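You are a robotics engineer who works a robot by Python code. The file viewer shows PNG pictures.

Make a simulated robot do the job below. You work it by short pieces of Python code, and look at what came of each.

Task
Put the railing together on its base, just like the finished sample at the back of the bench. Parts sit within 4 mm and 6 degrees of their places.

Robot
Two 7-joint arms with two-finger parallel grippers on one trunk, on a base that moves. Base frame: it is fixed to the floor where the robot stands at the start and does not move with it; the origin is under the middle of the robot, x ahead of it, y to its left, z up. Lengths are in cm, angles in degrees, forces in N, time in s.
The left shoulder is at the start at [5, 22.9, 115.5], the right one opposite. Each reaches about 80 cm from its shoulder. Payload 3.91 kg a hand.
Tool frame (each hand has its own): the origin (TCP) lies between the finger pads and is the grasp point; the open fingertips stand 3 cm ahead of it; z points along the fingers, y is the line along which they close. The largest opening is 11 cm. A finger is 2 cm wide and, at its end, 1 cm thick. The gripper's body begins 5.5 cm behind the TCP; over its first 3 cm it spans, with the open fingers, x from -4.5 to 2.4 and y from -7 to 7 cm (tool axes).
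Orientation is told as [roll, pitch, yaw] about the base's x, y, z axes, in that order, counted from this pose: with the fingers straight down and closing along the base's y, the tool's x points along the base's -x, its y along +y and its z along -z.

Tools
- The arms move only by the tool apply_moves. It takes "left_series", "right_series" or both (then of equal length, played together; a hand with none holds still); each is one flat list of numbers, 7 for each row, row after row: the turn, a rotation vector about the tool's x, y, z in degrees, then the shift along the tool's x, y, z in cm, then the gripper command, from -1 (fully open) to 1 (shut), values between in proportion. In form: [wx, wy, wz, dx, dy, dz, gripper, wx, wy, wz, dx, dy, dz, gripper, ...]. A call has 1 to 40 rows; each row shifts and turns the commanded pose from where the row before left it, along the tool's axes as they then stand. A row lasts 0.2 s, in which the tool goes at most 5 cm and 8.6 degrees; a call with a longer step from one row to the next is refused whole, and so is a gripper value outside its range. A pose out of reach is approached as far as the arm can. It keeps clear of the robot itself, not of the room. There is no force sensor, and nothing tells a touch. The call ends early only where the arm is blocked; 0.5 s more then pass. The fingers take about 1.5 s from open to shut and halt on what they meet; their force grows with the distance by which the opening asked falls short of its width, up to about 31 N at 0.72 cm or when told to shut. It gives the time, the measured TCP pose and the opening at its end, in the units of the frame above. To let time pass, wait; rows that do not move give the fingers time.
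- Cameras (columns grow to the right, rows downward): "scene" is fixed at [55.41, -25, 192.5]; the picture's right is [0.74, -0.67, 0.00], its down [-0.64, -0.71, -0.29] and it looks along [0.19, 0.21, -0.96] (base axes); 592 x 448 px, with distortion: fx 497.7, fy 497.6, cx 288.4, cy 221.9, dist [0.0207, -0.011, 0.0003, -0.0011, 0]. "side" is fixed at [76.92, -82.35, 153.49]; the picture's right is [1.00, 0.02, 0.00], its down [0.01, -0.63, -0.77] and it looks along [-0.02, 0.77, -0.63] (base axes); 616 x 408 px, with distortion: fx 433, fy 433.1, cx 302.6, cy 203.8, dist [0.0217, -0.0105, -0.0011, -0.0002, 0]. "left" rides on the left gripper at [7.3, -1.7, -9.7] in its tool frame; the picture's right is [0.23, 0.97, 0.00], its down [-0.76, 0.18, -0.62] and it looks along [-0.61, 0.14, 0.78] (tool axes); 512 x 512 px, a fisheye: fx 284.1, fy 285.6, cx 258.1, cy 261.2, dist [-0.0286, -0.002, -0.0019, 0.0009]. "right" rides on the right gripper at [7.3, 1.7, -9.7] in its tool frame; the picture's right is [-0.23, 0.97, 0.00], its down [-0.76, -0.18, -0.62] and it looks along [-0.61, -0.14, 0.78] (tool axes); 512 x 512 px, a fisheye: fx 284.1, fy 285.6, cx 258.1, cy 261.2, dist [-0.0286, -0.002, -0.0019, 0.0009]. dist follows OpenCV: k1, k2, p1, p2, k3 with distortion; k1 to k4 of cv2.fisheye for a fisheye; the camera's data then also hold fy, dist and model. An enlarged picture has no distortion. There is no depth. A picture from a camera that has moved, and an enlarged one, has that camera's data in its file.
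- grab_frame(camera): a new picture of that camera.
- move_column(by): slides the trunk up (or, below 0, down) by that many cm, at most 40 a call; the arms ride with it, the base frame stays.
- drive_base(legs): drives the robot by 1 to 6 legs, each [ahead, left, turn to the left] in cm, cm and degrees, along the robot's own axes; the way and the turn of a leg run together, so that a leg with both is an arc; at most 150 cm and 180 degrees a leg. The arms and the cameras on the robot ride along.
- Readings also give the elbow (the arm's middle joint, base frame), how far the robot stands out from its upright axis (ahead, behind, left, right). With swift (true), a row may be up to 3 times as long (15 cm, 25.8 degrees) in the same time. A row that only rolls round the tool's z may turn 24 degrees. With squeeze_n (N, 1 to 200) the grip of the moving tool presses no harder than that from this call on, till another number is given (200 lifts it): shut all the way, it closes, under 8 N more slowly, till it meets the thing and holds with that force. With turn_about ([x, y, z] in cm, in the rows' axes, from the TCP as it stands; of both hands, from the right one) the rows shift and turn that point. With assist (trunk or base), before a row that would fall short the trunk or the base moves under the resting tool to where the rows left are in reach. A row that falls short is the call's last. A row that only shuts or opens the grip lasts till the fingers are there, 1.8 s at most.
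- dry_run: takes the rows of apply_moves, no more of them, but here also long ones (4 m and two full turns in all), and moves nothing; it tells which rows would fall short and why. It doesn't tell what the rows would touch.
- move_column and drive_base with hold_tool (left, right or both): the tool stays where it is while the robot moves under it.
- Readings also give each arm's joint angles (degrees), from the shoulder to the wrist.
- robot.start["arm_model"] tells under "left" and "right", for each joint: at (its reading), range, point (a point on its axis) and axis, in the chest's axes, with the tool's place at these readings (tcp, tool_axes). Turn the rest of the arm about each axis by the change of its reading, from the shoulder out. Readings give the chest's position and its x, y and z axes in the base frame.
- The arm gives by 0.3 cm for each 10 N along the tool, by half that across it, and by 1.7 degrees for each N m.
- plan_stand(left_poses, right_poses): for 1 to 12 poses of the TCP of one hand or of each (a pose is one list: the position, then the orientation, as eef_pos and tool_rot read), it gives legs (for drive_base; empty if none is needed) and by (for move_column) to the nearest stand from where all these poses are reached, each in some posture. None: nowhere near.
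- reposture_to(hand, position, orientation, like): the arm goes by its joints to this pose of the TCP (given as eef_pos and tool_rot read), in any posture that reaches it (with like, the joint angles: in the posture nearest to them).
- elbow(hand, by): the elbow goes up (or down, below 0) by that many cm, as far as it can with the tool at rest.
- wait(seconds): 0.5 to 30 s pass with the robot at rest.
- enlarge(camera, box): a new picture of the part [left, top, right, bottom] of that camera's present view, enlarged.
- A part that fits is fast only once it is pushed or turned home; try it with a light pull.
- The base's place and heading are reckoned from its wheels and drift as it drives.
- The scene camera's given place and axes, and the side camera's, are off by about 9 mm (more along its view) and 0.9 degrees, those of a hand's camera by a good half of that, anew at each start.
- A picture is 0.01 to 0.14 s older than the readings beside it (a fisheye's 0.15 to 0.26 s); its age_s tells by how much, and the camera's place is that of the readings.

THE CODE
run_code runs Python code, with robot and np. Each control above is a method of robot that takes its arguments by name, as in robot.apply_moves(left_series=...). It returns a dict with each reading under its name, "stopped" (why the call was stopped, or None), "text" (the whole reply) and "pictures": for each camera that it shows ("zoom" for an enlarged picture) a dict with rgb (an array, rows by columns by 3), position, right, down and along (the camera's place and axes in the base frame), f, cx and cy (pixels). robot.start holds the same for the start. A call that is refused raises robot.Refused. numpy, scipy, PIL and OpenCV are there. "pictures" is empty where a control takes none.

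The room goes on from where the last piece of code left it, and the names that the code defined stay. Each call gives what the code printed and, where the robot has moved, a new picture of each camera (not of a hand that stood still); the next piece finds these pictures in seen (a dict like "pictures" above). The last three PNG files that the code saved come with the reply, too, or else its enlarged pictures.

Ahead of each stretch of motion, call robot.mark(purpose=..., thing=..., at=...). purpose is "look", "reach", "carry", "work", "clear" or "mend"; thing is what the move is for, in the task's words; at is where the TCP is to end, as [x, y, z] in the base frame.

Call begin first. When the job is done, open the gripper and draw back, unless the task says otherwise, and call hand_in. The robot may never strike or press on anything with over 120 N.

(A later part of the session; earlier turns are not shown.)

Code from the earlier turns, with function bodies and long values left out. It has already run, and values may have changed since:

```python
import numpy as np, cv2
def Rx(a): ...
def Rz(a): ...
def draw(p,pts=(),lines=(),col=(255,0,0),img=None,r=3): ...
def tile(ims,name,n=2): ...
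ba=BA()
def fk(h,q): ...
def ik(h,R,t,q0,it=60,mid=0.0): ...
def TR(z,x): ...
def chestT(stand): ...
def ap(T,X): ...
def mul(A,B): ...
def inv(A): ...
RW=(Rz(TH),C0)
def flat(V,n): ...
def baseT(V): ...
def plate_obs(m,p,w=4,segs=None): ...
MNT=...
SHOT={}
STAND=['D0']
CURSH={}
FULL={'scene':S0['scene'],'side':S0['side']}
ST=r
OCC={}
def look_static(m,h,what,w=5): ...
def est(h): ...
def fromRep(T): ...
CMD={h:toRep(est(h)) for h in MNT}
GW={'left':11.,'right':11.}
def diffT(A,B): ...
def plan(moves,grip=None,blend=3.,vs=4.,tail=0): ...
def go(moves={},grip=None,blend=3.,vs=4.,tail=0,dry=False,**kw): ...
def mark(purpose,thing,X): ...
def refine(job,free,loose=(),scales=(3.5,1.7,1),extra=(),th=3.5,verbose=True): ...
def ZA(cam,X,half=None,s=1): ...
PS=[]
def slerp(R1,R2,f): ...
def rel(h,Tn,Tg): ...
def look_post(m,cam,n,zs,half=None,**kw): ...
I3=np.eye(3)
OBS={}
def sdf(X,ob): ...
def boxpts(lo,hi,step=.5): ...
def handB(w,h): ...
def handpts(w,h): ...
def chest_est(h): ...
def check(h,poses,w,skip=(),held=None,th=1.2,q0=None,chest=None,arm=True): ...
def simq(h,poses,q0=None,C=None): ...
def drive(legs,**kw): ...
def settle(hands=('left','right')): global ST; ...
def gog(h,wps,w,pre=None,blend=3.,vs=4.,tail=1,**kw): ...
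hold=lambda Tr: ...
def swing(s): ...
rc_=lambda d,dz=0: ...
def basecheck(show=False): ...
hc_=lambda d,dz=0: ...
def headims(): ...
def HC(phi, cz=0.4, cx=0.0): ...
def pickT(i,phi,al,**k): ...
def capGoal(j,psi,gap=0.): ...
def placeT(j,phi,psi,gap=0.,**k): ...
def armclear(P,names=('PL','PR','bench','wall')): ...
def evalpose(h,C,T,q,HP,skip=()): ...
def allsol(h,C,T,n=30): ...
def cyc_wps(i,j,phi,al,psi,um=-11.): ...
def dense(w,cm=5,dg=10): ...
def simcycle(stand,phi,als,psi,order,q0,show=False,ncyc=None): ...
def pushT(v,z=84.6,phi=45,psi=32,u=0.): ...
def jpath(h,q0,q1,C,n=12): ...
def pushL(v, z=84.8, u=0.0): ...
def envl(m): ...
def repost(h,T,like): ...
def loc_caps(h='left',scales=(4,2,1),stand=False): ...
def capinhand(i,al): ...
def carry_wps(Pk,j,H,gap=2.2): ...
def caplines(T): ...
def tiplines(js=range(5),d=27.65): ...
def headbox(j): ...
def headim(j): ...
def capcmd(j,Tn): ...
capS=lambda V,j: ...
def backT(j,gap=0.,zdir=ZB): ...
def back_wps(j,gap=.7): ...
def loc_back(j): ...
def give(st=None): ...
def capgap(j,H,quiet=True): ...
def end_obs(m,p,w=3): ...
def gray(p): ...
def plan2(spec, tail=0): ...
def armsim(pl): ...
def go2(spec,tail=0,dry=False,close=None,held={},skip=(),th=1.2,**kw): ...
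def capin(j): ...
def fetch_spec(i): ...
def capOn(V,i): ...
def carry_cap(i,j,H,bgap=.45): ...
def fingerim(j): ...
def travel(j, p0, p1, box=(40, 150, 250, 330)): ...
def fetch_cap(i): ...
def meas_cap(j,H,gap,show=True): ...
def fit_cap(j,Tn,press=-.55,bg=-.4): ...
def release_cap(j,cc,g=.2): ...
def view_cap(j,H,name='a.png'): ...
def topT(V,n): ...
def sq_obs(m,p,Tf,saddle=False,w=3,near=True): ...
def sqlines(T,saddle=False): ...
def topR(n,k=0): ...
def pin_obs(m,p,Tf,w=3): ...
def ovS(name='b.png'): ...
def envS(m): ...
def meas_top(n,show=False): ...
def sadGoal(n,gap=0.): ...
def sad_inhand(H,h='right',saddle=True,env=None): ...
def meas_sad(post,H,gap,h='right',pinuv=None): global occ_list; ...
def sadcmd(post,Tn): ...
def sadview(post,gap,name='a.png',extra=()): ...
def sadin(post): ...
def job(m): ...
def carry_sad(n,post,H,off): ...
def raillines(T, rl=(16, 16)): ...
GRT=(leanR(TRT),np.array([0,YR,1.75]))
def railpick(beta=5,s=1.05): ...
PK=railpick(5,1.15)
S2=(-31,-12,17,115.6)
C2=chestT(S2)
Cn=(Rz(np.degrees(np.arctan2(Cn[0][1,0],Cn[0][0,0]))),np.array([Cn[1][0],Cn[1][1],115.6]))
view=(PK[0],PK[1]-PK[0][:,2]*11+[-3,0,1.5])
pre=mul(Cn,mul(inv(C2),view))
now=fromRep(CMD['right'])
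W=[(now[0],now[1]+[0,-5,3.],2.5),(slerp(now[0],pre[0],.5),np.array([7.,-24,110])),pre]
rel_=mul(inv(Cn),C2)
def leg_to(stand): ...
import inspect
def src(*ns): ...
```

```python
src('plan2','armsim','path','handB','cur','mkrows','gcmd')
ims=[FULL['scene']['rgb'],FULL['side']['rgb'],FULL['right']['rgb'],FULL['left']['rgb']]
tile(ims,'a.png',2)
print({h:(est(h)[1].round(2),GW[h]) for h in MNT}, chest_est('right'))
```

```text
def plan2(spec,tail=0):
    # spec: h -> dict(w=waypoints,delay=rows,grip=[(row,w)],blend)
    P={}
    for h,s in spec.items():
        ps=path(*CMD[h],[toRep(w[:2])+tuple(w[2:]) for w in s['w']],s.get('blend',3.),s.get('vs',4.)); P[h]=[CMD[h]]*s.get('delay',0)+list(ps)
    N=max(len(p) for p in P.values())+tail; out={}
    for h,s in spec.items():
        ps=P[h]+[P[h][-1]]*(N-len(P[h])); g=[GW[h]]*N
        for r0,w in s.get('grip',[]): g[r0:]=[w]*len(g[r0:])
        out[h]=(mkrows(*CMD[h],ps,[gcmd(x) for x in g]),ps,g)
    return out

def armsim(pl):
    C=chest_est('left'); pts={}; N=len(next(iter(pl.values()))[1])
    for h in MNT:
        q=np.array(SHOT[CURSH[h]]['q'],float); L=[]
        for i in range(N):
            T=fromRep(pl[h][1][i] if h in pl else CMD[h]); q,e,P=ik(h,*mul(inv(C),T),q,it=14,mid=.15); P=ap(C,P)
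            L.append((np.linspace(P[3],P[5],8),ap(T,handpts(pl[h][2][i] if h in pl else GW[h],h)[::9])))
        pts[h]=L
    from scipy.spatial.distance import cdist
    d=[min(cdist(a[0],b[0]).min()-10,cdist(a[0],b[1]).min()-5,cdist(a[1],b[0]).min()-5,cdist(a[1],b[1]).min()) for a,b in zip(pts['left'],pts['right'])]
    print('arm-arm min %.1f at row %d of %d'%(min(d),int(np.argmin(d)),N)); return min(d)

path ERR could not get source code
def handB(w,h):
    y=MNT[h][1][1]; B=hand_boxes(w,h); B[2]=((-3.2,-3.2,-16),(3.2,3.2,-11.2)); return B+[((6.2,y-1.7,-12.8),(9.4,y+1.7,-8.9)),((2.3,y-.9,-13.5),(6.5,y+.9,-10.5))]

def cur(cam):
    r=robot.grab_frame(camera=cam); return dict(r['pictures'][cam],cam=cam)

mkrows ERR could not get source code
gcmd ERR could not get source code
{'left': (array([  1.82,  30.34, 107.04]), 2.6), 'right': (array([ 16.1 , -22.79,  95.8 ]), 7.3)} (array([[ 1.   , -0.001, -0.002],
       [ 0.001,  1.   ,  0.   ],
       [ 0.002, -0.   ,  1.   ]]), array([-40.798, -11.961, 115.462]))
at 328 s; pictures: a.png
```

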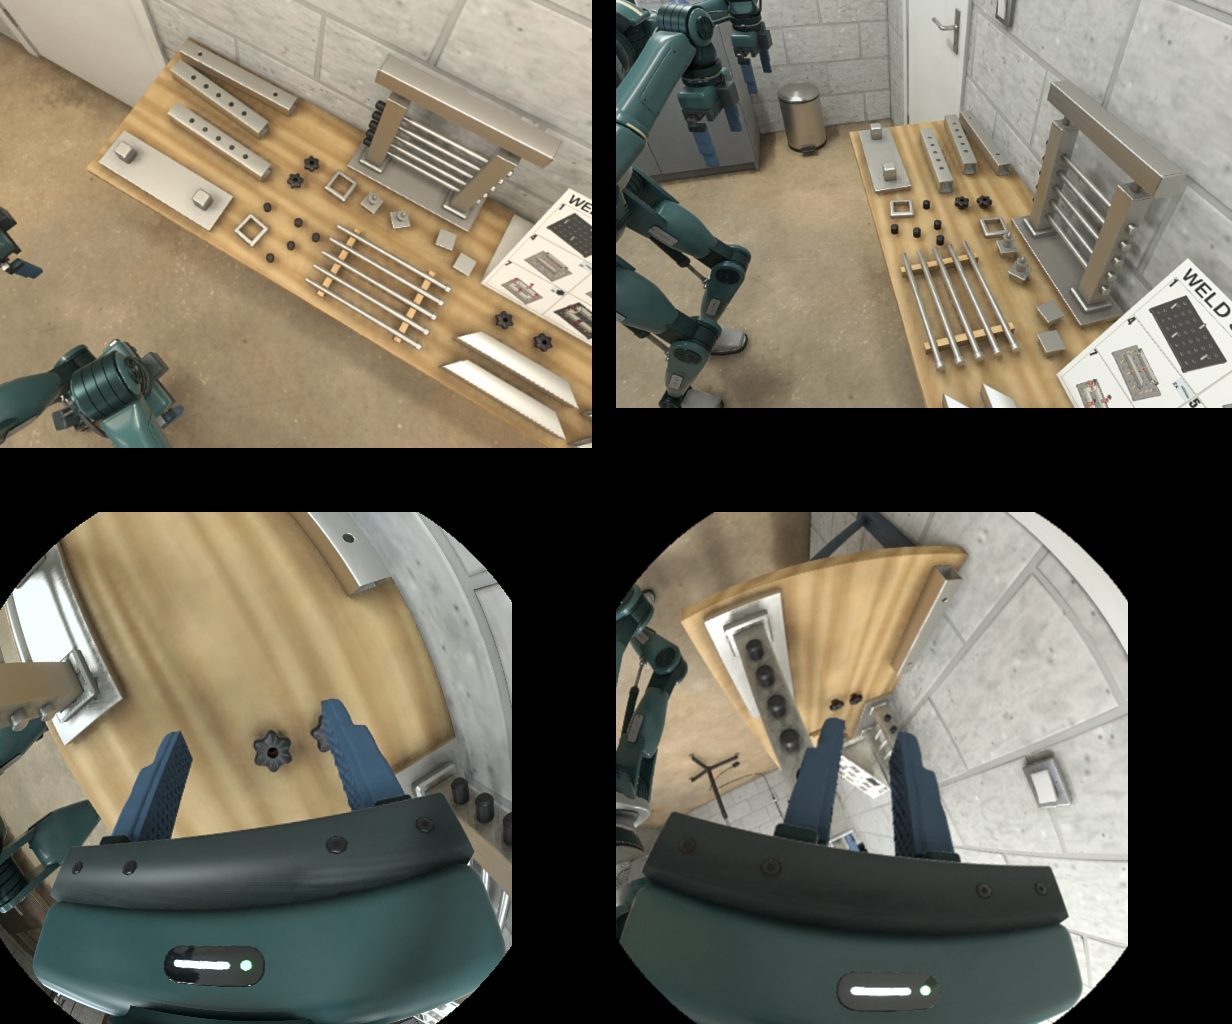

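```python
def sweep(leg,held={},skip=(),n=12,th=3):
    C0=chest_est('right'); worst={}
    a,l,t=leg
    for s in np.linspace(0,1,n):
        D=(Rz(t*s),np.array([a*s,l*s,0.]))
        # body origin is under the middle of the robot; chest offset ignored
        C=mul(C0,D)
        for h in MNT:
            T=mul(mul(C,inv(C0)),est(h)); q=SHOT[CURSH[h]]['q']; R,t_,P,_=fk(h,q); P=ap(C,P)
            sets=[('hand',ap(T,handpts(GW[h],h)),0),('fore',np.linspace(P[3],P[5],12),4.8),('upper',np.linspace(P[1],P[3],10),5.5)]
            if h in held: sets.append(('held',ap(T,held[h]),0))
            for nme,ob in OBS.items():
                if nme in skip: continue
                for nm,Y,rr in sets:
                    d=sdf(Y,ob).min()-rr
                    if d<th and d<worst.get((h,nm,nme),(99,))[0]: worst[h,nm,nme]=(round(float(d),1),round(float(s),2))
    print(worst); 
    for h in MNT: print(h,mul(mul(C,inv(C0)),est(h))[1].round(1))
sweep(leg_to(S2),th=6)
print(ST['robot x, y, heading'], ST['chest position'])
print({k:v for k,v in ST.items() if k not in('pictures','text')})
```

```text
{('right', 'hand', 'wall'): (4.5, 1.0), ('right', 'hand', 'switch'): (5.8, 1.0)}
left [ -2.6  40.9 107. ]
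right [26.6 -5.8 95.8]
[27.61, 3.49, 14.7] [27.85, 3.42, 115.46]
{'stopped': None, 'time': 328.3, 'left_eef_pos': [58.51, 55.3, 107.06], 'left_tool_rot': [42.6, -31.7, -100.4], 'left_gripper_width': 2.56, 'left_joint angles': [32.4, 99.1, -33.5, 97.5, 142.9, -60.5, -113.4], 'left_elbow': [18.34, 56.3, 119.56], 'right_eef_pos': [85.63, 7.37, 95.69], 'right_tool_rot': [4.8, 19.9, -88.9], 'right_gripper_width': 7.34, 'right_joint angles': [87.8, 32.3, -90.2, 80.4, -86.3, 68.5, -28.5], 'right_elbow': [68.36, -24.51, 114.18], "right joints allow a turn about the tool's z of": [200.0, -140.0], 'trunk travel left (down, up)': [-37.6, 12.7], 'robot x, y, heading': [27.61, 3.49, 14.7], 'stands out': [62.1, 29.5, 60.1, 44.0], 'chest position': [27.85, 3.42, 115.46], 'chest axes': [[0.9669, 0.255, 0.0], [-0.255, 0.9669, 0.0001], [0.0, 0.0, 1.0]]}
at 328 s; pictures: none, as the robot has not moved
```

```python
PK=railpick(5,1.15)
mark('reach','handrail',PK[1])
r=drive([leg_to(S2)]); settle()
DS=STAND[-1]; print(DS,ba.v[DS])
tile([FULL['right']['rgb'],FULL['left']['rgb']],'a.png',2)
```

```text
t 329.9 stopped None chest z 115.47
  left [ -3.07  42.61 107.  ] act-cmd [ 0.01 -0.03  0.01 -0.01  0.03 -0.05] w 2.56 q [32, 99, -34, 98, 143, -60, -113] elb [-43.  42. 119.]
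  right [26.06 -4.13 95.83] act-cmd [-0.02 -0.01 -0.01 -0.04 -0.04  0.  ] w 7.34 q [88, 32, -90, 80, -86, 68, -28] elb [ 11. -37. 115.]
base [36.61, 7.11, 32.0] chest [-31.397 -10.751 115.591]
D5 [ 0.011 -0.033  0.291  0.461  0.531 -0.01 ]
at 330 s; pictures: scene, right, left, side, a.png
```

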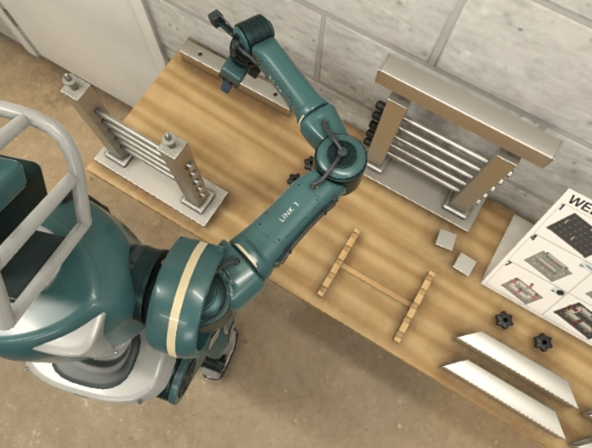

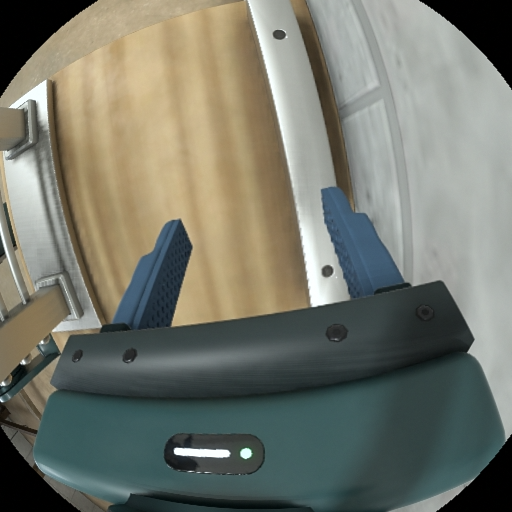

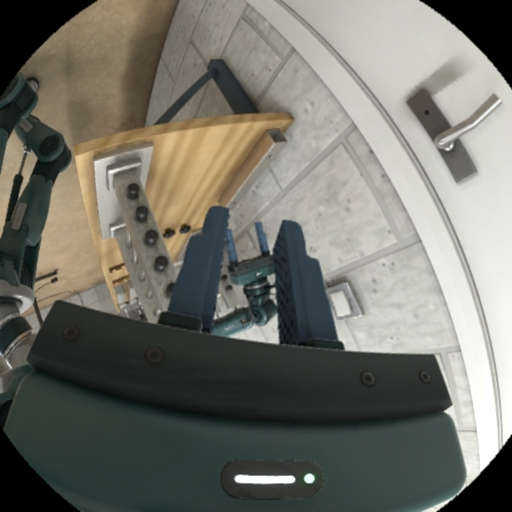

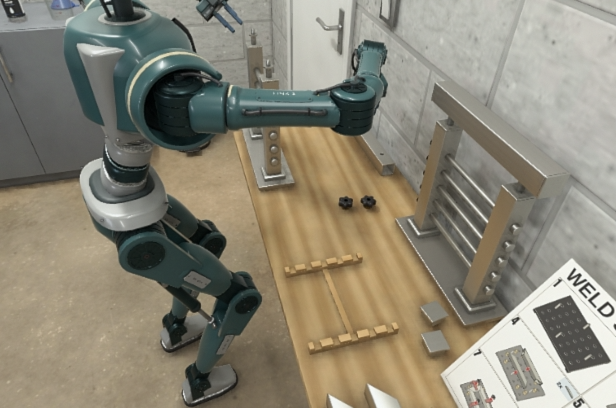

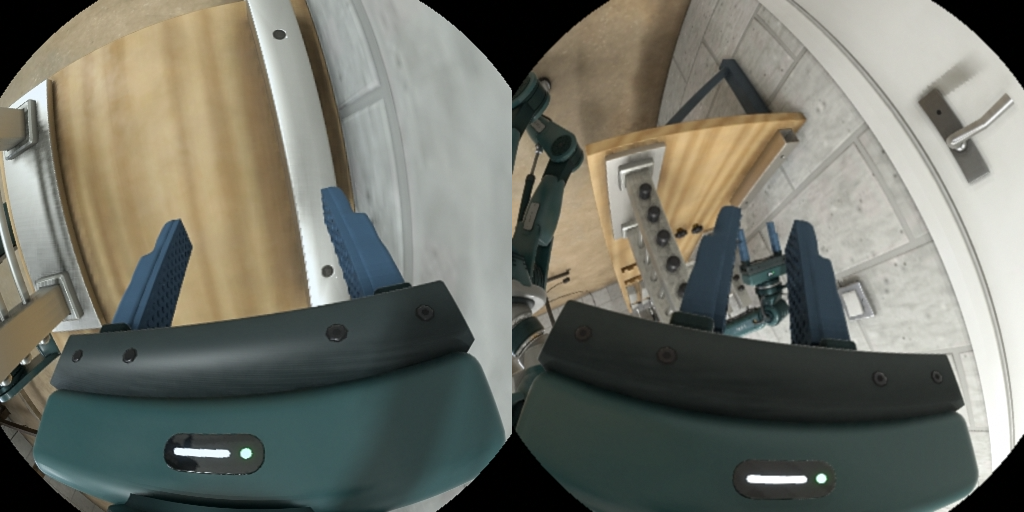

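```python
sl,sr=CURSH['left'],CURSH['right']
def job(m):
    PS[:]=look_static(m,'right',['rail:11','rail:-11'])
    for y in (-11,0,11):
        p=ZA('right',ap(baseT(ba.v),[3,y,1.4]),60); plate_obs(m,p,4); PS.append(p)
    p=ZA('left',ap(baseT(ba.v),[0,11,1.4]),50); plate_obs(m,p,4); PS.append(p)
    PS.extend(look_post(m,'left','PL',[15],half=60,holes=(),ends=(),zr=(.1,.9)))
m=refine(job,[DS,sl,sr],scales=(8,4,2,1))
ba.show(DS); ba.show(sr); ba.show(sl)
L=raillines(flat(ba.v,'rail'))
tile([draw(p,lines=L,img=m.img(p)) for p in PS[:6]],'a.png',3)
print(est('right'),chest_est('right')[1])
```

```text
cost 66.5 n 46 it 0
D5 [ 0.028 -0.051  0.327  0.577  0.652 -0.015] +- [0.039 0.037 0.098 0.105 0.121 0.029]
s222r [-0.157  0.058 -0.09  -0.072  0.047  0.084] +- [0.069 0.094 0.088 0.114 0.099 0.054]
s221l [ 0.044 -0.013  0.032  0.025 -0.033 -0.053] +- [0.081 0.093 0.087 0.1   0.097 0.114]
(array([[-0.065,  0.996,  0.065],
       [ 0.937,  0.038,  0.346],
       [ 0.342,  0.084, -0.936]]), array([26.22 , -4.063, 95.718])) [-31.33  -10.818 115.288]
at 330 s; pictures: a.png
```

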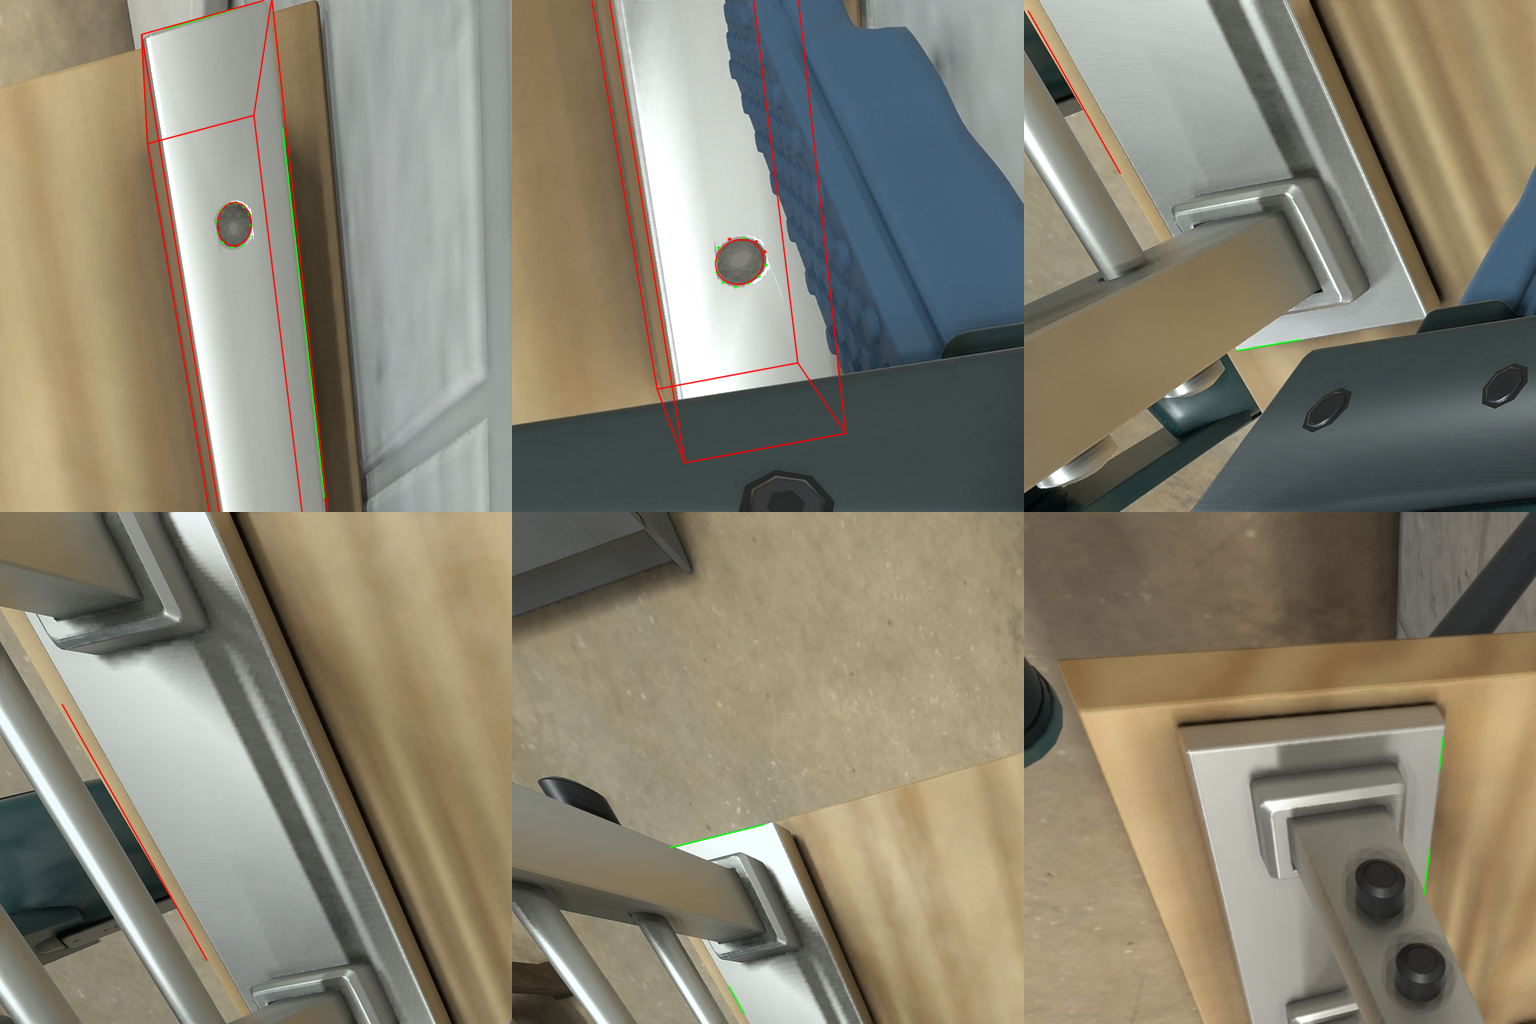

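```python
print(handB(7.3,'right')); print(OBS['wall'],OBS['switch'])
def back(T,d): return (T[0],T[1]-T[0][:,2]*d)
W=[back(PK,5.5),PK]
pl=plan({'right':W},blend=2.)
check('right',[fromRep(T) for T in pl['right'][1]],7.3,th=2.5)
print([fromRep(T)[1].round(1).tolist() for T in pl['right'][1]])
print(diffT(fromRep(CMD['right']),est('right')))
```

```text
[((-2.3, -5.4, -11.2), (2.3, 5.4, -5.5)), ((-4.6, -1.6, -11.2), (-2.2, 1.6, -6.8)), ((-3.2, -3.2, -16), (3.2, 3.2, -11.2)), ((-1.0, 3.65, 0.8), (1.0, 4.65, 3.0)), ((-1.05, 3.65, -3.6), (1.05, 5.1, 0.8)), ((-1.15, 3.65, -5.5), (1.15, 5.35, -3.6)), ((-1.0, -4.65, 0.8), (1.0, -3.65, 3.0)), ((-1.05, -5.1, -3.6), (1.05, -3.65, 0.8)), ((-1.15, -5.35, -5.5), (1.15, -3.65, -3.6)), ((6.2, np.float64(0.0), -12.8), (9.4, np.float64(3.4), -8.9)), ((2.3, np.float64(0.7999999999999999), -13.5), (6.5, np.float64(2.6), -10.5))]
((array([[ 1.   , -0.023,  0.   ],
       [ 0.023,  1.   ,  0.   ],
       [ 0.   ,  0.   ,  1.   ]]), array([36.1,  0. , 80. ])), array([   0., -300.,  -80.]), array([ 10., 300., 200.])) ((array([[ 1.   , -0.023,  0.   ],
       [ 0.023,  1.   ,  0.   ],
       [ 0.   ,  0.   ,  1.   ]]), array([36.1,  0. , 80. ])), array([-2., -1., 33.]), array([ 0., 13., 49.]))
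right N 5 close: {('wall', 'hand'): (0.53, 4), ('wall', 'fore'): (2.43, 4), ('rail', 'hand'): (0.52, 4), ('bench', 'hand'): (0.47, 4)} | ik err 0.0 margin 44 q [76, 21, -91, 58, -89, 59, -41] elbow [ 11. -31. 108.]
[[27.0, -4.0, 94.5], [28.7, -3.9, 91.5], [30.1, -3.6, 88.4], [30.3, -2.4, 85.2], [30.4, -2.0, 84.0]]
[ 0.002 -0.048 -0.131  0.007 -0.227  0.047]
at 330 s; pictures: none, as the robot has not moved
```

```python
Tg=back(PK,4.6)
r=go({'right':[rel('right',est('right'),back(PK,7.5)),rel('right',est('right'),Tg)]},blend=3.,tail=2)
sr=CURSH['right']
def job(m):
    PS[:]=look_static(m,'right',['rail:11','rail:2'])
m=refine(job,[sr,DS],scales=(3,1.7,1)); ba.show(sr); ba.show(DS)
print(diffT(Tg,est('right')))
tile([draw(p,lines=L,img=m.img(p)) for p in PS]+[draw(FULL['right'],lines=L)],'a.png',3)
```

```text
t 331.7 stopped None chest z 115.47
  right [30.08 -3.53 88.41] act-cmd [-0.02  0.03 -0.05  0.03  0.06  0.05] w 7.34 q [80, 26, -91, 65, -87, 63, -38] elb [ 11. -34. 111.]
cost 2.0 n 16 it 0
s223r [ 0.001 -0.009 -0.001 -0.014 -0.002  0.039] +- [0.1   0.099 0.099 0.127 0.129 0.109]
D5 [ 0.009 -0.031  0.359  0.627  0.599 -0.012] +- [0.04  0.04  0.127 0.132 0.162 0.03 ]
[-0.021  0.094 -0.079  0.013  0.334  0.051]
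at 332 s; pictures: scene, right, side, a.png
```

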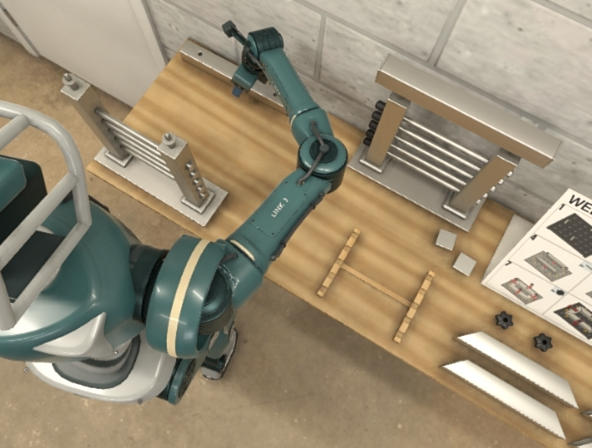

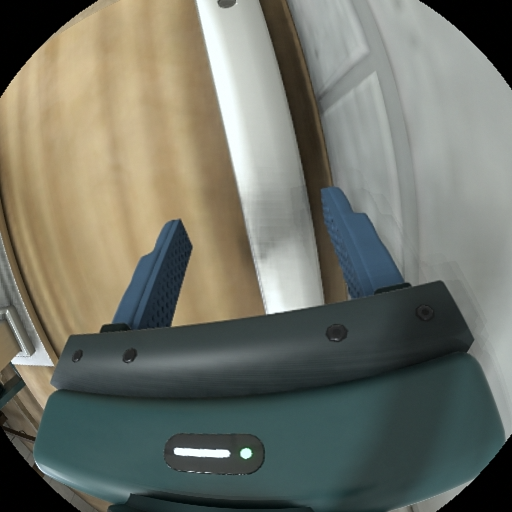

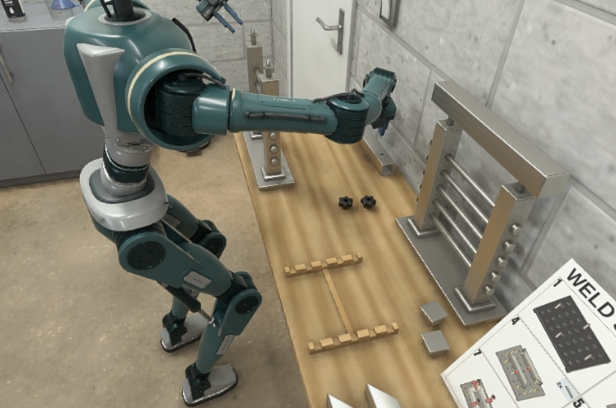

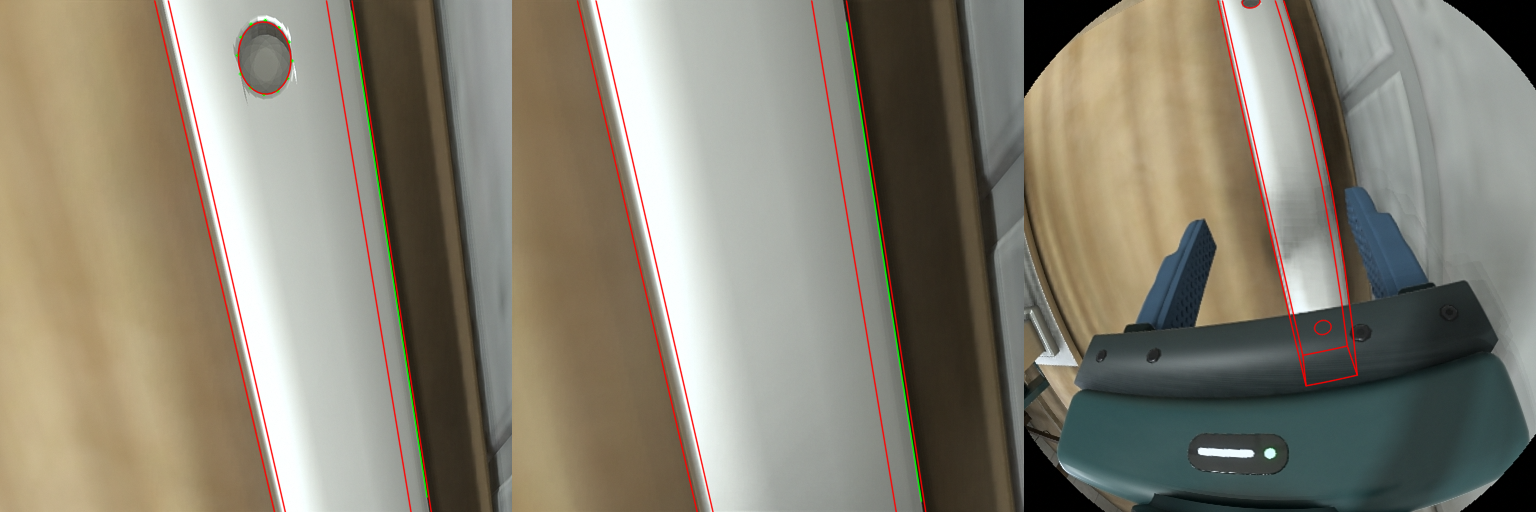

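```python
G=rel('right',est('right'),PK)
r=gog('right',[G+(2.5,)],0.0,tail=1,squeeze_n=200)
print(give())
sr=CURSH['right']
tile([draw(FULL['right'],lines=L)],'a.png',1)
```

```text
t 334.1 stopped None chest z 115.47
  right [30.48 -2.13 84.2 ] act-cmd [-0.   -0.02 -0.02 -0.07  0.15 -0.23] w 4.05 q [76, 22, -92, 58, -88, 59, -40] elb [ 11. -32. 108.]
{'left': [-0.02, 0.01, 0.03], 'right': [-0.01, -0.08, -0.09]}
at 334 s; pictures: scene, right, side, a.png
```

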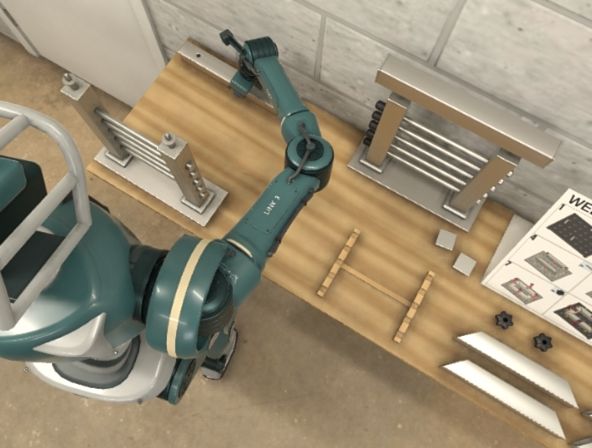

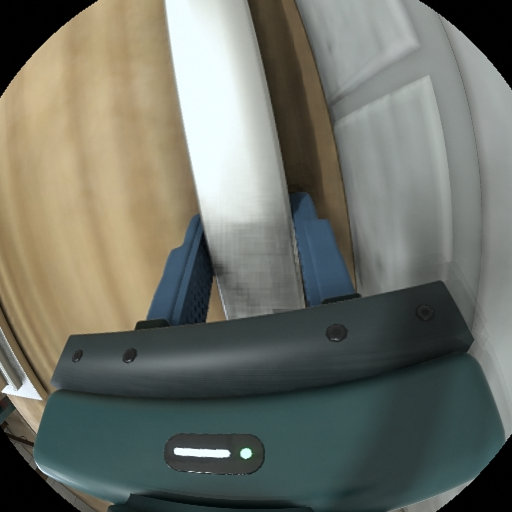

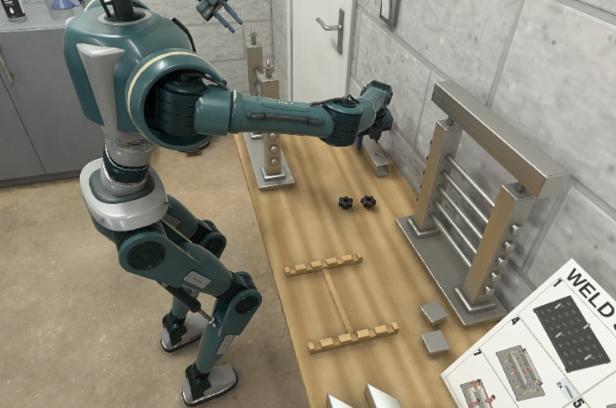

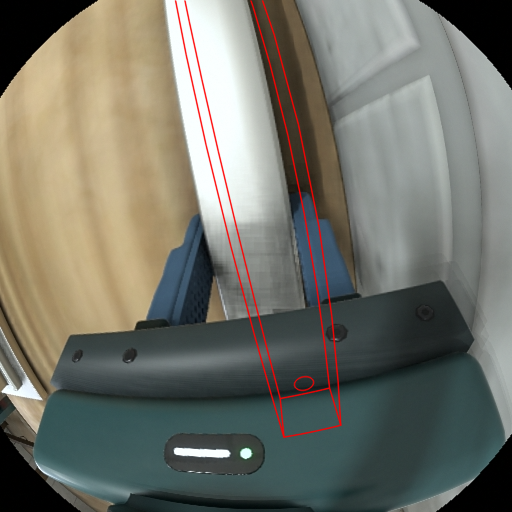

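```python
OBrail=OBS.pop('rail'); OCC.pop('rail',None)
HRt=inv((GRT[0],GRT[1]+[0,0,.42]))       # tube in right tool
TUBE=boxpts((-2,-16,-2),(2,16,2),1.0)
def toolR(T): return mul(T,inv(HRt))
Tn=mul(est('right'),HRt); print(Tn)
def tb(yaw,rx,p): return (Rz(yaw)@Rx(rx),np.array(p,float))
S3=(-64,-1,0,115.5)
THO=tb(-45,70,(-13,0,108))
for k in ['knob1','knob2','sample','sbase','rackA','rackB']: print(k,OBS[k][0][1].round(1),OBS[k][1],OBS[k][2])
Wt=[(Tn[0],Tn[1]+[-.6,0,2.5]),tb(0,6,(28,-1.5,89)),tb(-5,35,(22,-12,99)),tb(-20,65,(13,-25,106))]
W=[toolR(T) for T in Wt]
r=go2({'right':dict(w=[W[0]+(1.5,),W[1]+(3.,),W[2],W[3]],blend=5.)},held={'right':ap(HRt,TUBE)},dry=True,th=4)
print([w[1].round(1) for w in W])
```

```text
(array([[ 0.996, -0.022, -0.086],
       [ 0.022,  1.   , -0.   ],
       [ 0.086, -0.002,  0.996]]), array([30.613,  0.472, 82.036]))
knob1 [ 21.6 -27.1  80. ] [-2.2 -2.2  0. ] [2.2 2.2 3. ]
knob2 [ 15.8 -26.2  80. ] [-2.2 -2.2  0. ] [2.2 2.2 3. ]
sample [ 31.5 -50.3  80. ] [ -2.1 -16.4   0. ] [ 2.1 16.4 36.8]
sbase [ 31.5 -50.3  80. ] [ -5. -16.   0.] [ 5.  16.   1.4]
rackA [ -2.5 -45.2  80. ] [-2.2  -0.65  0.  ] [16.6   0.65  2.2 ]
rackB [ -2. -64.  80.] [-2.2  -0.65  0.  ] [16.6   0.65  2.2 ]
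right N 13 close: {('bench', 'hand'): (1.63, 0), ('bench', 'held'): (0.52, 0), ('wall', 'hand'): (0.83, 0), ('wall', 'held'): (3.46, 0), ('wall', 'fore'): (2.56, 0), ('sample', 'fore'): (4.82, 7)} | ik err 0.0 margin 16 q [58, 107, -85, 128, 23, 35, -129] elbow [-16. -62. 119.]
arm-arm min 48.4 at row 1 of 13
DRY every row is in reach
[array([29.9, -2.1, 86.7]), array([28. , -4.3, 90.9]), array([ 21.7, -15.4,  99.3]), array([ 12. , -27.9, 104.6])]
at 334 s; pictures: scene, side
```

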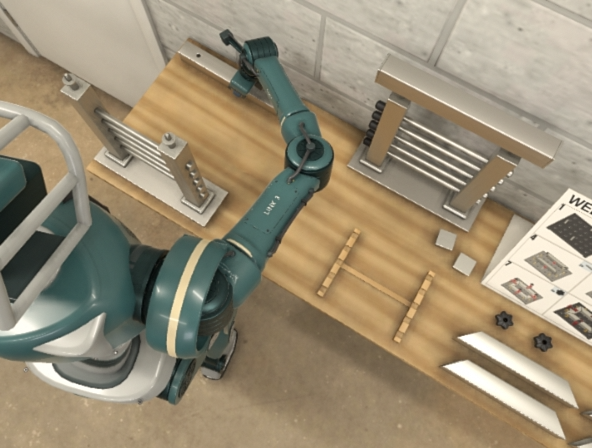

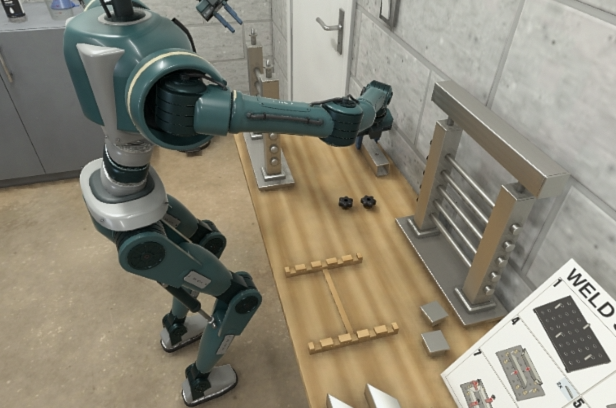

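```python
C2=chest_est('right'); C3=chestT(S3)
def chain(Wt,show=True):
    W=[est('right')]+[toolR(T) for T in Wt]; ps=dense(W,3,6)
    Q,e,mg,dq=simq('right',ps,C=C2)
    check('right',ps[4:],4.,held=ap(HRt,TUBE),th=5,q0=Q[4],chest=C2)
    Tc=mul(mul(C3,inv(C2)),Wt[-1]); ps2=dense([toolR(Tc),toolR(THO)],3,6)
    Q2,e2,mg2,dq2=simq('right',ps2,q0=Q[-1],C=C3)
    print('carry',Q[-1].round(),'mg',round(mg),'dq',round(dq),'| after drive',Tc[1].round(1),'ho',Q2[-1].round(),round(mg2),round(dq2),round(e2,2))
    return Q,Q2
for last,mid in [(tb(-20,65,(13,-25,106)),tb(-5,35,(22,-12,99))),(tb(-28,70,(14,-24,104)),tb(-10,35,(22,-11,97))),(tb(-40,70,(14,-24,104)),tb(-15,35,(22,-11,97))),(tb(-28,45,(16,-26,102)),tb(-10,25,(22,-11,96))),(tb(-28,70,(14,-22,100)),tb(-10,35,(22,-10,96)))]:
    Q,Q2=chain([Wt[0],Wt[1],mid,last])
print(Q.round()); print(Q2.round())
```

```text
right N 11 close: {('wall', 'fore'): (6.22, 0), ('sample', 'fore'): (4.33, 4), ('knob1', 'held'): (4.89, 3)} | ik err 0.0 margin 16 q [58, 107, -85, 128, 23, 35, -129] elbow [-16. -62. 119.]
carry [  58.  107.  -85.  128.   23.   35. -129.] mg 16 dq 23 | after drive [-26.1 -27.8 106. ] ho [  40.   36.  -52.  122.   10.  -30. -137.] 1 61 0.1
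right N 12 close: {('wall', 'fore'): (6.7, 0), ('sample', 'fore'): (6.23, 3), ('knob1', 'held'): (3.34, 6), ('knob2', 'held'): (3.26, 5)} | ik err 0.0 margin 10 q [50, 103, -86, 130, 51, 34, -162] elbow [-14. -62. 119.]
carry [  50.  103.  -86.  130.   51.   34. -162.] mg 10 dq 35 | after drive [-24.9 -27.2 104. ] ho [  40.   36.  -52.  122.   10.  -30. -136.] 1 132 1.64
right N 13 close: {('wall', 'fore'): (7.19, 0), ('sample', 'fore'): (7.14, 1), ('knob1', 'held'): (3.41, 5), ('knob2', 'held'): (3.28, 6)} | ik err 0.1 margin 5 q [55, 104, -95, 139, -98, -32, -15] elbow [-15. -62. 118.]
carry [ 55. 104. -95. 139. -98. -32. -15.] mg 5 dq 46 | after drive [-24.9 -27.2 104. ] ho [ 73.  45. -90. 122. -22. -33. -84.] 4 12 0.0
right N 10 close: {('wall', 'fore'): (7.19, 0), ('sample', 'fore'): (6.99, 2), ('knob1', 'held'): (4.22, 2), ('knob2', 'held'): (4.29, 2)} | ik err 0.0 margin 14 q [69, 106, -86, 130, -36, 21, -67] elbow [-16. -62. 118.]
carry [ 69. 106. -86. 130. -36.  21. -67.] mg 14 dq 14 | after drive [-23.6 -29.7 102. ] ho [  26.   23.  -35.  122. -152.   36.   11.] 9 48 0.0
right N 12 close: {('wall', 'fore'): (6.7, 0), ('sample', 'fore'): (6.71, 3), ('bench', 'held'): (4.0, 9), ('knob1', 'held'): (1.93, 7), ('knob2', 'held'): (1.04, 9)} | ik err 0.0 margin 1 q [74, 96, -115, 128, 54, 32, -171] elbow [-12. -61. 115.]
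carry [  74.   96. -115.  128.   54.   32. -171.] mg 1 dq 77 | after drive [-24.3 -25.3 100. ] ho [  42.   37.  -54.  122.    8.  -30. -134.] 1 105 1.74
[[  76.   22.  -92.   58.  -88.   59.  -40.]
 [  79.   23.  -91.   63.  -89.   61.  -37.]
 [  79.   28.  -89.   68.  -86.   63.  -36.]
 [  80.   32.  -87.   72.  -83.   64.  -36.]
 [  78.   38.  -85.   80.  -83.   60.  -34.]
 [  76.   44.  -83.   87.  -82.   55.  -32.]
 [  74.   50.  -81.   93.  -81.   51.  -32.]
 [  71.   55.  -79.   99.  -79.   46.  -32.]
 [  68.   60.  -77.  104.  -76.   42.  -34.]
 [  65.   66.  -75.  108.  -72.   37.  -37.]
 [  60.   71.  -73.  113.  -69.   29.  -41.]
 [  54.   76.  -70.  117.  -61.   22.  -50.]
 [  44.   81.  -64.  120.  -43.   16.  -68.]
 [  22.   85.  -46.  123.  -10.   13. -103.]
 [  -6.   89.  -25.  125.   36.   17. -149.]
 [  -1.   95.  -38.  127.   57.   29. -171.]
 [  74.   96. -115.  128.   54.   32. -171.]]
[[  74.   96. -115.  128.   54.   32. -171.]
 [ 110.   95. -146.  129.   55.   26. -171.]
 [  86.   89. -119.  129.   59.   24. -171.]
 [ -10.   69.  -15.  132.   49.    3. -171.]
 [  -1.   63.  -21.  133.   34.   -4. -158.]
 [   8.   58.  -28.  132.   25.  -10. -150.]
 [  17.   54.  -35.  131.   20.  -15. -145.]
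 [  24.   50.  -41.  130.   15.  -20. -141.]
 [  31.   46.  -46.  128.   12.  -24. -138.]
 [  36.   41.  -50.  125.   10.  -27. -136.]
 [  42.   37.  -54.  122.    8.  -30. -134.]]
at 334 s; pictures: none, as the robot has not moved
```

```python
GLT=(TR([1,0,0],[0,-1,0]),np.array([-1.5,.65,0]))
def toolL(T): return mul(T,GLT)
def chain2(mid,last,THO,C3=C3):
    W=[est('right')]+[toolR(T) for T in (Wt[0],Wt[1],mid,last)]; ps=dense(W,3,6)
    Q,e,mg,dq=simq('right',ps,C=C2)
    Tc=mul(mul(C3,inv(C2)),last); ps2=dense([toolR(Tc),toolR(THO)],3,6)
    Q2,e2,mg2,dq2=simq('right',ps2,q0=Q[-1],C=C3)
    QQ=np.vstack([Q,Q2])
    return 'carry %s ho %s mg %.0f dq %.0f minq6 %.0f'%(Q[-1].round().astype(int).tolist(),Q2[-1].round().astype(int).tolist(),min(mg,mg2),max(dq,dq2),QQ[:,5].min())
for rx in (15,30,45):
  for yaw in (-35,-45):
    for z in (104,110):
        print(rx,yaw,z,chain2(tb(-8,rx*.5,(22,-11,z*.5+44)),tb(-20,rx,(17,-25,z-2)),tb(yaw,rx,(-17,0,z))))
```

```text
15 -35 104 carry [85, 90, -78, 123, -74, 63, -21] ho [91, 35, -81, 114, -100, 67, 26] mg 18 dq 8 minq6 59
15 -35 110 carry [93, 87, -74, 120, -69, 73, -18] ho [100, 34, -80, 111, -91, 70, 25] mg 21 dq 7 minq6 59
15 -45 104 carry [85, 90, -78, 123, -74, 63, -21] ho [92, 33, -82, 117, -106, 70, 41] mg 16 dq 8 minq6 59
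15 -45 110 carry [93, 87, -74, 120, -69, 73, -18] ho [102, 32, -81, 113, -96, 72, 39] mg 19 dq 7 minq6 59
30 -35 104 carry [74, 97, -77, 124, -61, 44, -39] ho [80, 42, -76, 122, -115, 54, 29] mg 14 dq 9 minq6 42
30 -35 110 carry [83, 97, -72, 123, -59, 54, -32] ho [90, 42, -75, 120, -105, 57, 29] mg 15 dq 8 minq6 51
30 -45 104 carry [74, 97, -77, 124, -61, 44, -39] ho [80, 39, -76, 126, -126, 63, 46] mg 11 dq 12 minq6 41
30 -45 110 carry [83, 97, -72, 123, -59, 54, -32] ho [91, 39, -76, 124, -115, 64, 46] mg 12 dq 10 minq6 51
45 -35 104 carry [64, 101, -79, 123, -29, 30, -75] ho [61, 45, -66, 126, -131, 43, 29] mg 12 dq 18 minq6 20
45 -35 110 carry [72, 102, -74, 124, -37, 37, -58] ho [74, 46, -68, 126, -122, 46, 32] mg 11 dq 14 minq6 29
45 -45 104 carry [64, 101, -79, 123, -29, 30, -75] ho [55, 40, -61, 130, -147, 57, 41] mg 8 dq 25 minq6 18
45 -45 110 carry [72, 102, -74, 124, -37, 37, -58] ho [71, 41, -65, 131, -137, 59, 47] mg 7 dq 18 minq6 27
at 334 s; pictures: none, as the robot has not moved
```

```python
print(np.array(robot.start['arm_model']['left']['range']).tolist())
S3=(-68,-1,0,115.5); C3=chestT(S3)
TFIN=tb(0.34,180,(0.04,1.68,117.5))
for rx,yaw in ((30,-40),(20,-40),(30,-30),(40,-35)):
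    THO=tb(yaw,rx,(-18,0,109))
    print(rx,yaw,chain2(tb(-8,rx*.5,(22,-11,98)),tb(-20,rx,(17,-25,107)),THO,C3))
    q,e,P=ik('left',*mul(inv(C3),toolL(THO)),np.array([57,41,-66,119,2,-28,100.]),it=80,mid=.15)
    Wl=[toolL(T) for T in (THO,tb(yaw*.6,90,(-18,1,113)),tb(yaw*.2,150,(-16,1.5,118)),tb(0,180,(-10,1.7,119)),TFIN)]
    Q,e2,mg,dq=simq('left',dense(Wl,3,6),q0=q,C=C3)
    print('   left',q.round(),round(e,2),'->',Q[-1].round(),'mg',round(mg),'dq',round(dq),'q6',Q[:,5].max().round())
```

```text
[[-66.0, 170.0], [-23.0, 147.0], [-147.0, 147.0], [2.0, 144.0], [-164.0, 164.0], [-115.0, 115.0], [-172.0, 172.0]]
30 -40 carry [81, 97, -73, 123, -60, 52, -33] ho [89, 39, -76, 116, -110, 58, 32] mg 16 dq 8 minq6 50
   left [ 41.  35. -48. 126.  10. -39. 103.] 0.0 -> [ 93.  16. -90.  86.   3. -70.  -1.] mg 13 dq 6 q6 -39.0
20 -40 carry [88, 91, -74, 122, -68, 65, -22] ho [96, 35, -79, 110, -99, 66, 29] mg 19 dq 8 minq6 59
   left [ 37.  31. -43. 126.  14. -40. 106.] 0.0 -> [ 92.  16. -89.  86.   2. -70.  -2.] mg 13 dq 6 q6 -40.0
30 -30 carry [81, 97, -73, 123, -60, 52, -33] ho [88, 41, -76, 112, -97, 54, 14] mg 18 dq 8 minq6 51
   left [ 36.  26. -46. 128.  -3. -52. 104.] 0.0 -> [ 90.  16. -86.  86.   1. -70.  -4.] mg 14 dq 6 q6 -52.0
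40 -35 carry [74, 101, -74, 124, -46, 40, -49] ho [80, 43, -72, 119, -114, 47, 26] mg 15 dq 10 minq6 36
   left [ 43.  34. -52. 127.   1. -46. 101.] 0.0 -> [ 93.  16. -90.  86.   3. -70.  -1.] mg 14 dq 6 q6 -46.0
at 334 s; pictures: none, as the robot has not moved
```

```python
THO=tb(-40,30,(-18,0,109))
def sweep2(Ca,Cb,items,th=8,n=14):
    # items: h -> (tool pose at Ca, q, w, held)
    worst={}; ha=np.degrees(np.arctan2(Ca[0][1,0],Ca[0][0,0])); hb=np.degrees(np.arctan2(Cb[0][1,0],Cb[0][0,0]))
    for s in np.linspace(0,1,n):
        C=(Rz(ha+(hb-ha)*s),Ca[1]+(Cb[1]-Ca[1])*s); D=mul(C,inv((Rz(ha),Ca[1])))
        for h,(T0,q,w,held) in items.items():
            T=mul(D,T0); P=ap(C,fk(h,q)[2])
            sets=[('hand',ap(T,handpts(w,h)),0),('fore',np.linspace(P[3],P[5],12),4.8),('upper',np.linspace(P[1],P[3],10),5.5)]
            if held is not None: sets.append(('held',ap(T,held),0))
            for nme,ob in OBS.items():
                for nm,Y,rr in sets:
                    d=sdf(Y,ob).min()-rr
                    if d<th and d<worst.get((h,nm,nme),(99,))[0]: worst[h,nm,nme]=(round(float(d),1),round(float(s),2))
    print(sorted(worst.items(),key=lambda x:x[1][0])[:8])
for mid,last in [(tb(-8,15,(21.5,-12,98)),tb(-23,30,(15,-29,107))),(tb(-8,15,(21.5,-12,98)),tb(-23,30,(14,-31,108)))]:
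    print(chain2(mid,last,THO,C3))
    W=[est('right')]+[toolR(T) for T in (Wt[0],Wt[1],mid,last)]; ps=dense(W,3,6); Q=simq('right',ps,C=C2)[0]
    check('right',ps[3:],4.,held=ap(HRt,TUBE),th=6,q0=Q[3],chest=C2)
    sweep2(C2,C3,{'right':(toolR(last),Q[-1],4.,ap(HRt,TUBE)),'left':(est('left'),np.array(SHOT[CURSH['left']]['q']),2.6,None)})
print(leg_to(S3))
```

```text
carry [82, 106, -74, 126, -55, 53, -38] ho [87, 39, -74, 116, -110, 59, 32] mg 12 dq 8 minq6 49
right N 13 close: {('wall', 'hand'): (4.03, 0), ('wall', 'fore'): (5.01, 0), ('sample', 'fore'): (7.26, 3)} | ik err 0.0 margin 18 q [82, 106, -74, 126, -55, 53, -38] elbow [-17. -62. 117.]
[(('right', 'held', 'pinPR'), (6.5, 0.46)), (('right', 'held', 'sadinPR'), (6.8, 0.38)), (('right', 'held', 'PR'), (6.9, 0.38))]
carry [84, 110, -74, 125, -52, 56, -41] ho [86, 39, -74, 116, -111, 60, 32] mg 11 dq 8 minq6 50
right N 14 close: {('wall', 'hand'): (4.03, 0), ('wall', 'fore'): (5.01, 0), ('sample', 'fore'): (7.26, 3)} | ik err 0.0 margin 19 q [84, 110, -74, 125, -52, 56, -41] elbow [-19. -62. 117.]
[]
[-32.03803124765704, 20.579551377968254, -17.62928881613834]
at 334 s; pictures: none, as the robot has not moved
```

```python
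MID,LAST=tb(-8,15,(21.5,-12,98)),tb(-23,30,(15,-29,107))
mark('carry','handrail',toolR(THO)[1])
W0=toolR(Wt[0]); W1=toolR(tb(0,4,(28.3,-1.0,88.5)))
r=go2({'right':dict(w=[W0+(1.5,),W1+(2.5,)],blend=2.)},held={'right':ap(HRt,TUBE)},tail=1,th=.4)
def tubelines(T): return raillines(mul(T,(I3,np.array([0,0,-2.]))))
Tw=mul(RW,mul(est('right'),HRt)); LL=tubelines(Tw)
ps=[ZA('scene',ap(Tw,[0,8,0]),60),ZA('side',ap(Tw,[0,-8,0]),45)]
tile([draw(p,lines=LL) for p in ps]+[draw(FULL['right'],lines=LL)],'a.png',3); print(give())
```

```text
right N 6 close: {('wall', 'fore'): (2.55, 0)} | ik err 0.0 margin 45 q [80, 30, -87, 70, -84, 65, -35] elbow [ 11. -36. 111.]
arm-arm min 48.1 at row 1 of 6
t 336.4 stopped None chest z 115.6
  right [28.29 -3.74 90.45] act-cmd [-0.01  0.01 -0.03 -0.07 -0.13 -0.12] w 4.0 q [80, 30, -88, 70, -84, 64, -35] elb [ 11. -36. 111.]
{'left': [0.06, 0.03, -0.01], 'right': [0.1, 0.1, -0.09]}
at 336 s; pictures: scene, right, side, a.png
```

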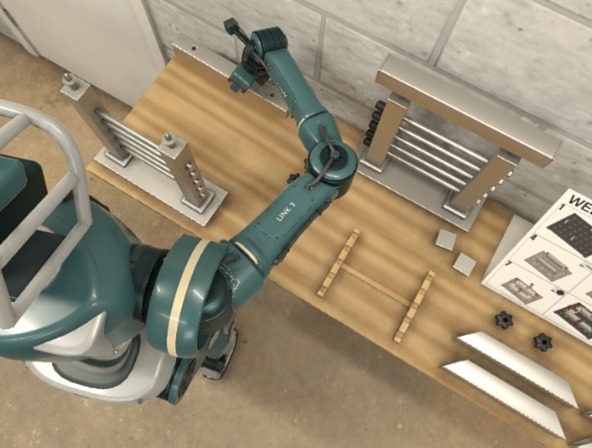

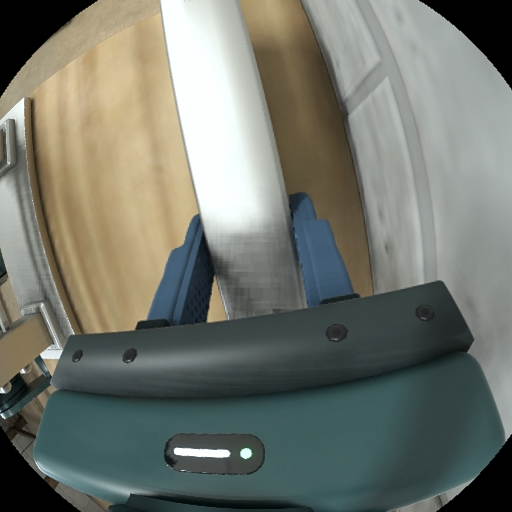

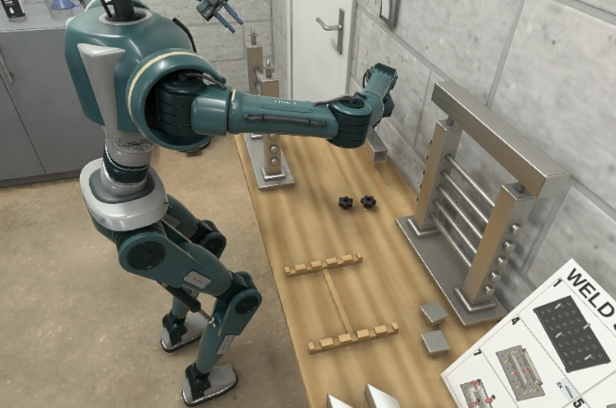

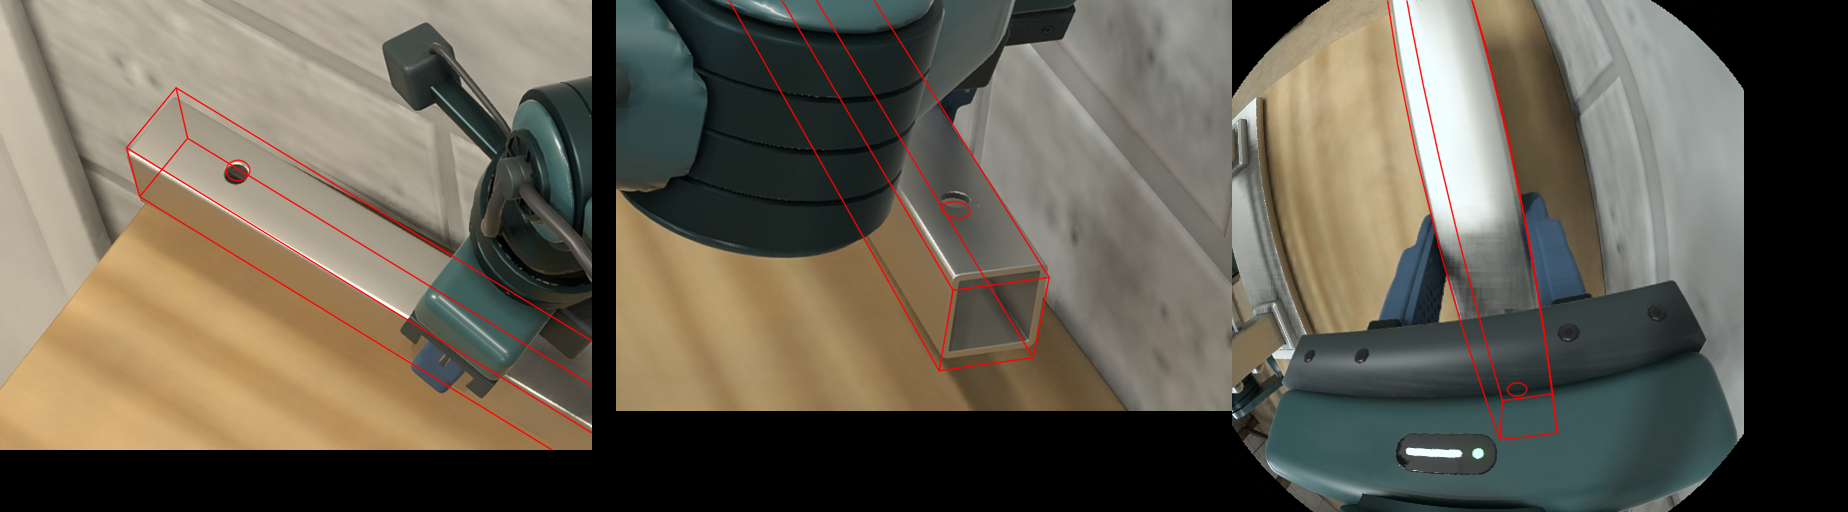

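```python
r=go2({'right':dict(w=[toolR(MID)+(3.,),toolR(LAST)+(3.2,)],blend=6.)},held={'right':ap(HRt,TUBE)},tail=1,th=3)
Tw=mul(RW,mul(est('right'),HRt)); LL=tubelines(Tw)
ps=[ZA('scene',ap(Tw,[0,0,0]),80),ZA('side',ap(Tw,[0,-4,0]),80)]
tile([draw(p,lines=LL) for p in ps]+[draw(FULL['right'],lines=LL)],'a.png',3); print(give())
```

```text
right N 14 close: {('wall', 'fore'): (3.99, 0)} | ik err 0.0 margin 18 q [82, 107, -75, 126, -55, 53, -38] elbow [-17. -62. 117.]
arm-arm min 49.7 at row 0 of 14
t 339.5 stopped None chest z 115.36
  right [ 13.67 -32.02 107.56] act-cmd [-0.03  0.05 -0.02 -0.    0.28 -0.04] w 4.01 q [85, 106, -77, 126, -56, 54, -37] elb [-17. -62. 116.]
{'left': [0.05, -0.0, 0.01], 'right': [-0.1, 0.19, -0.11]}
at 340 s; pictures: scene, right, side, a.png
```

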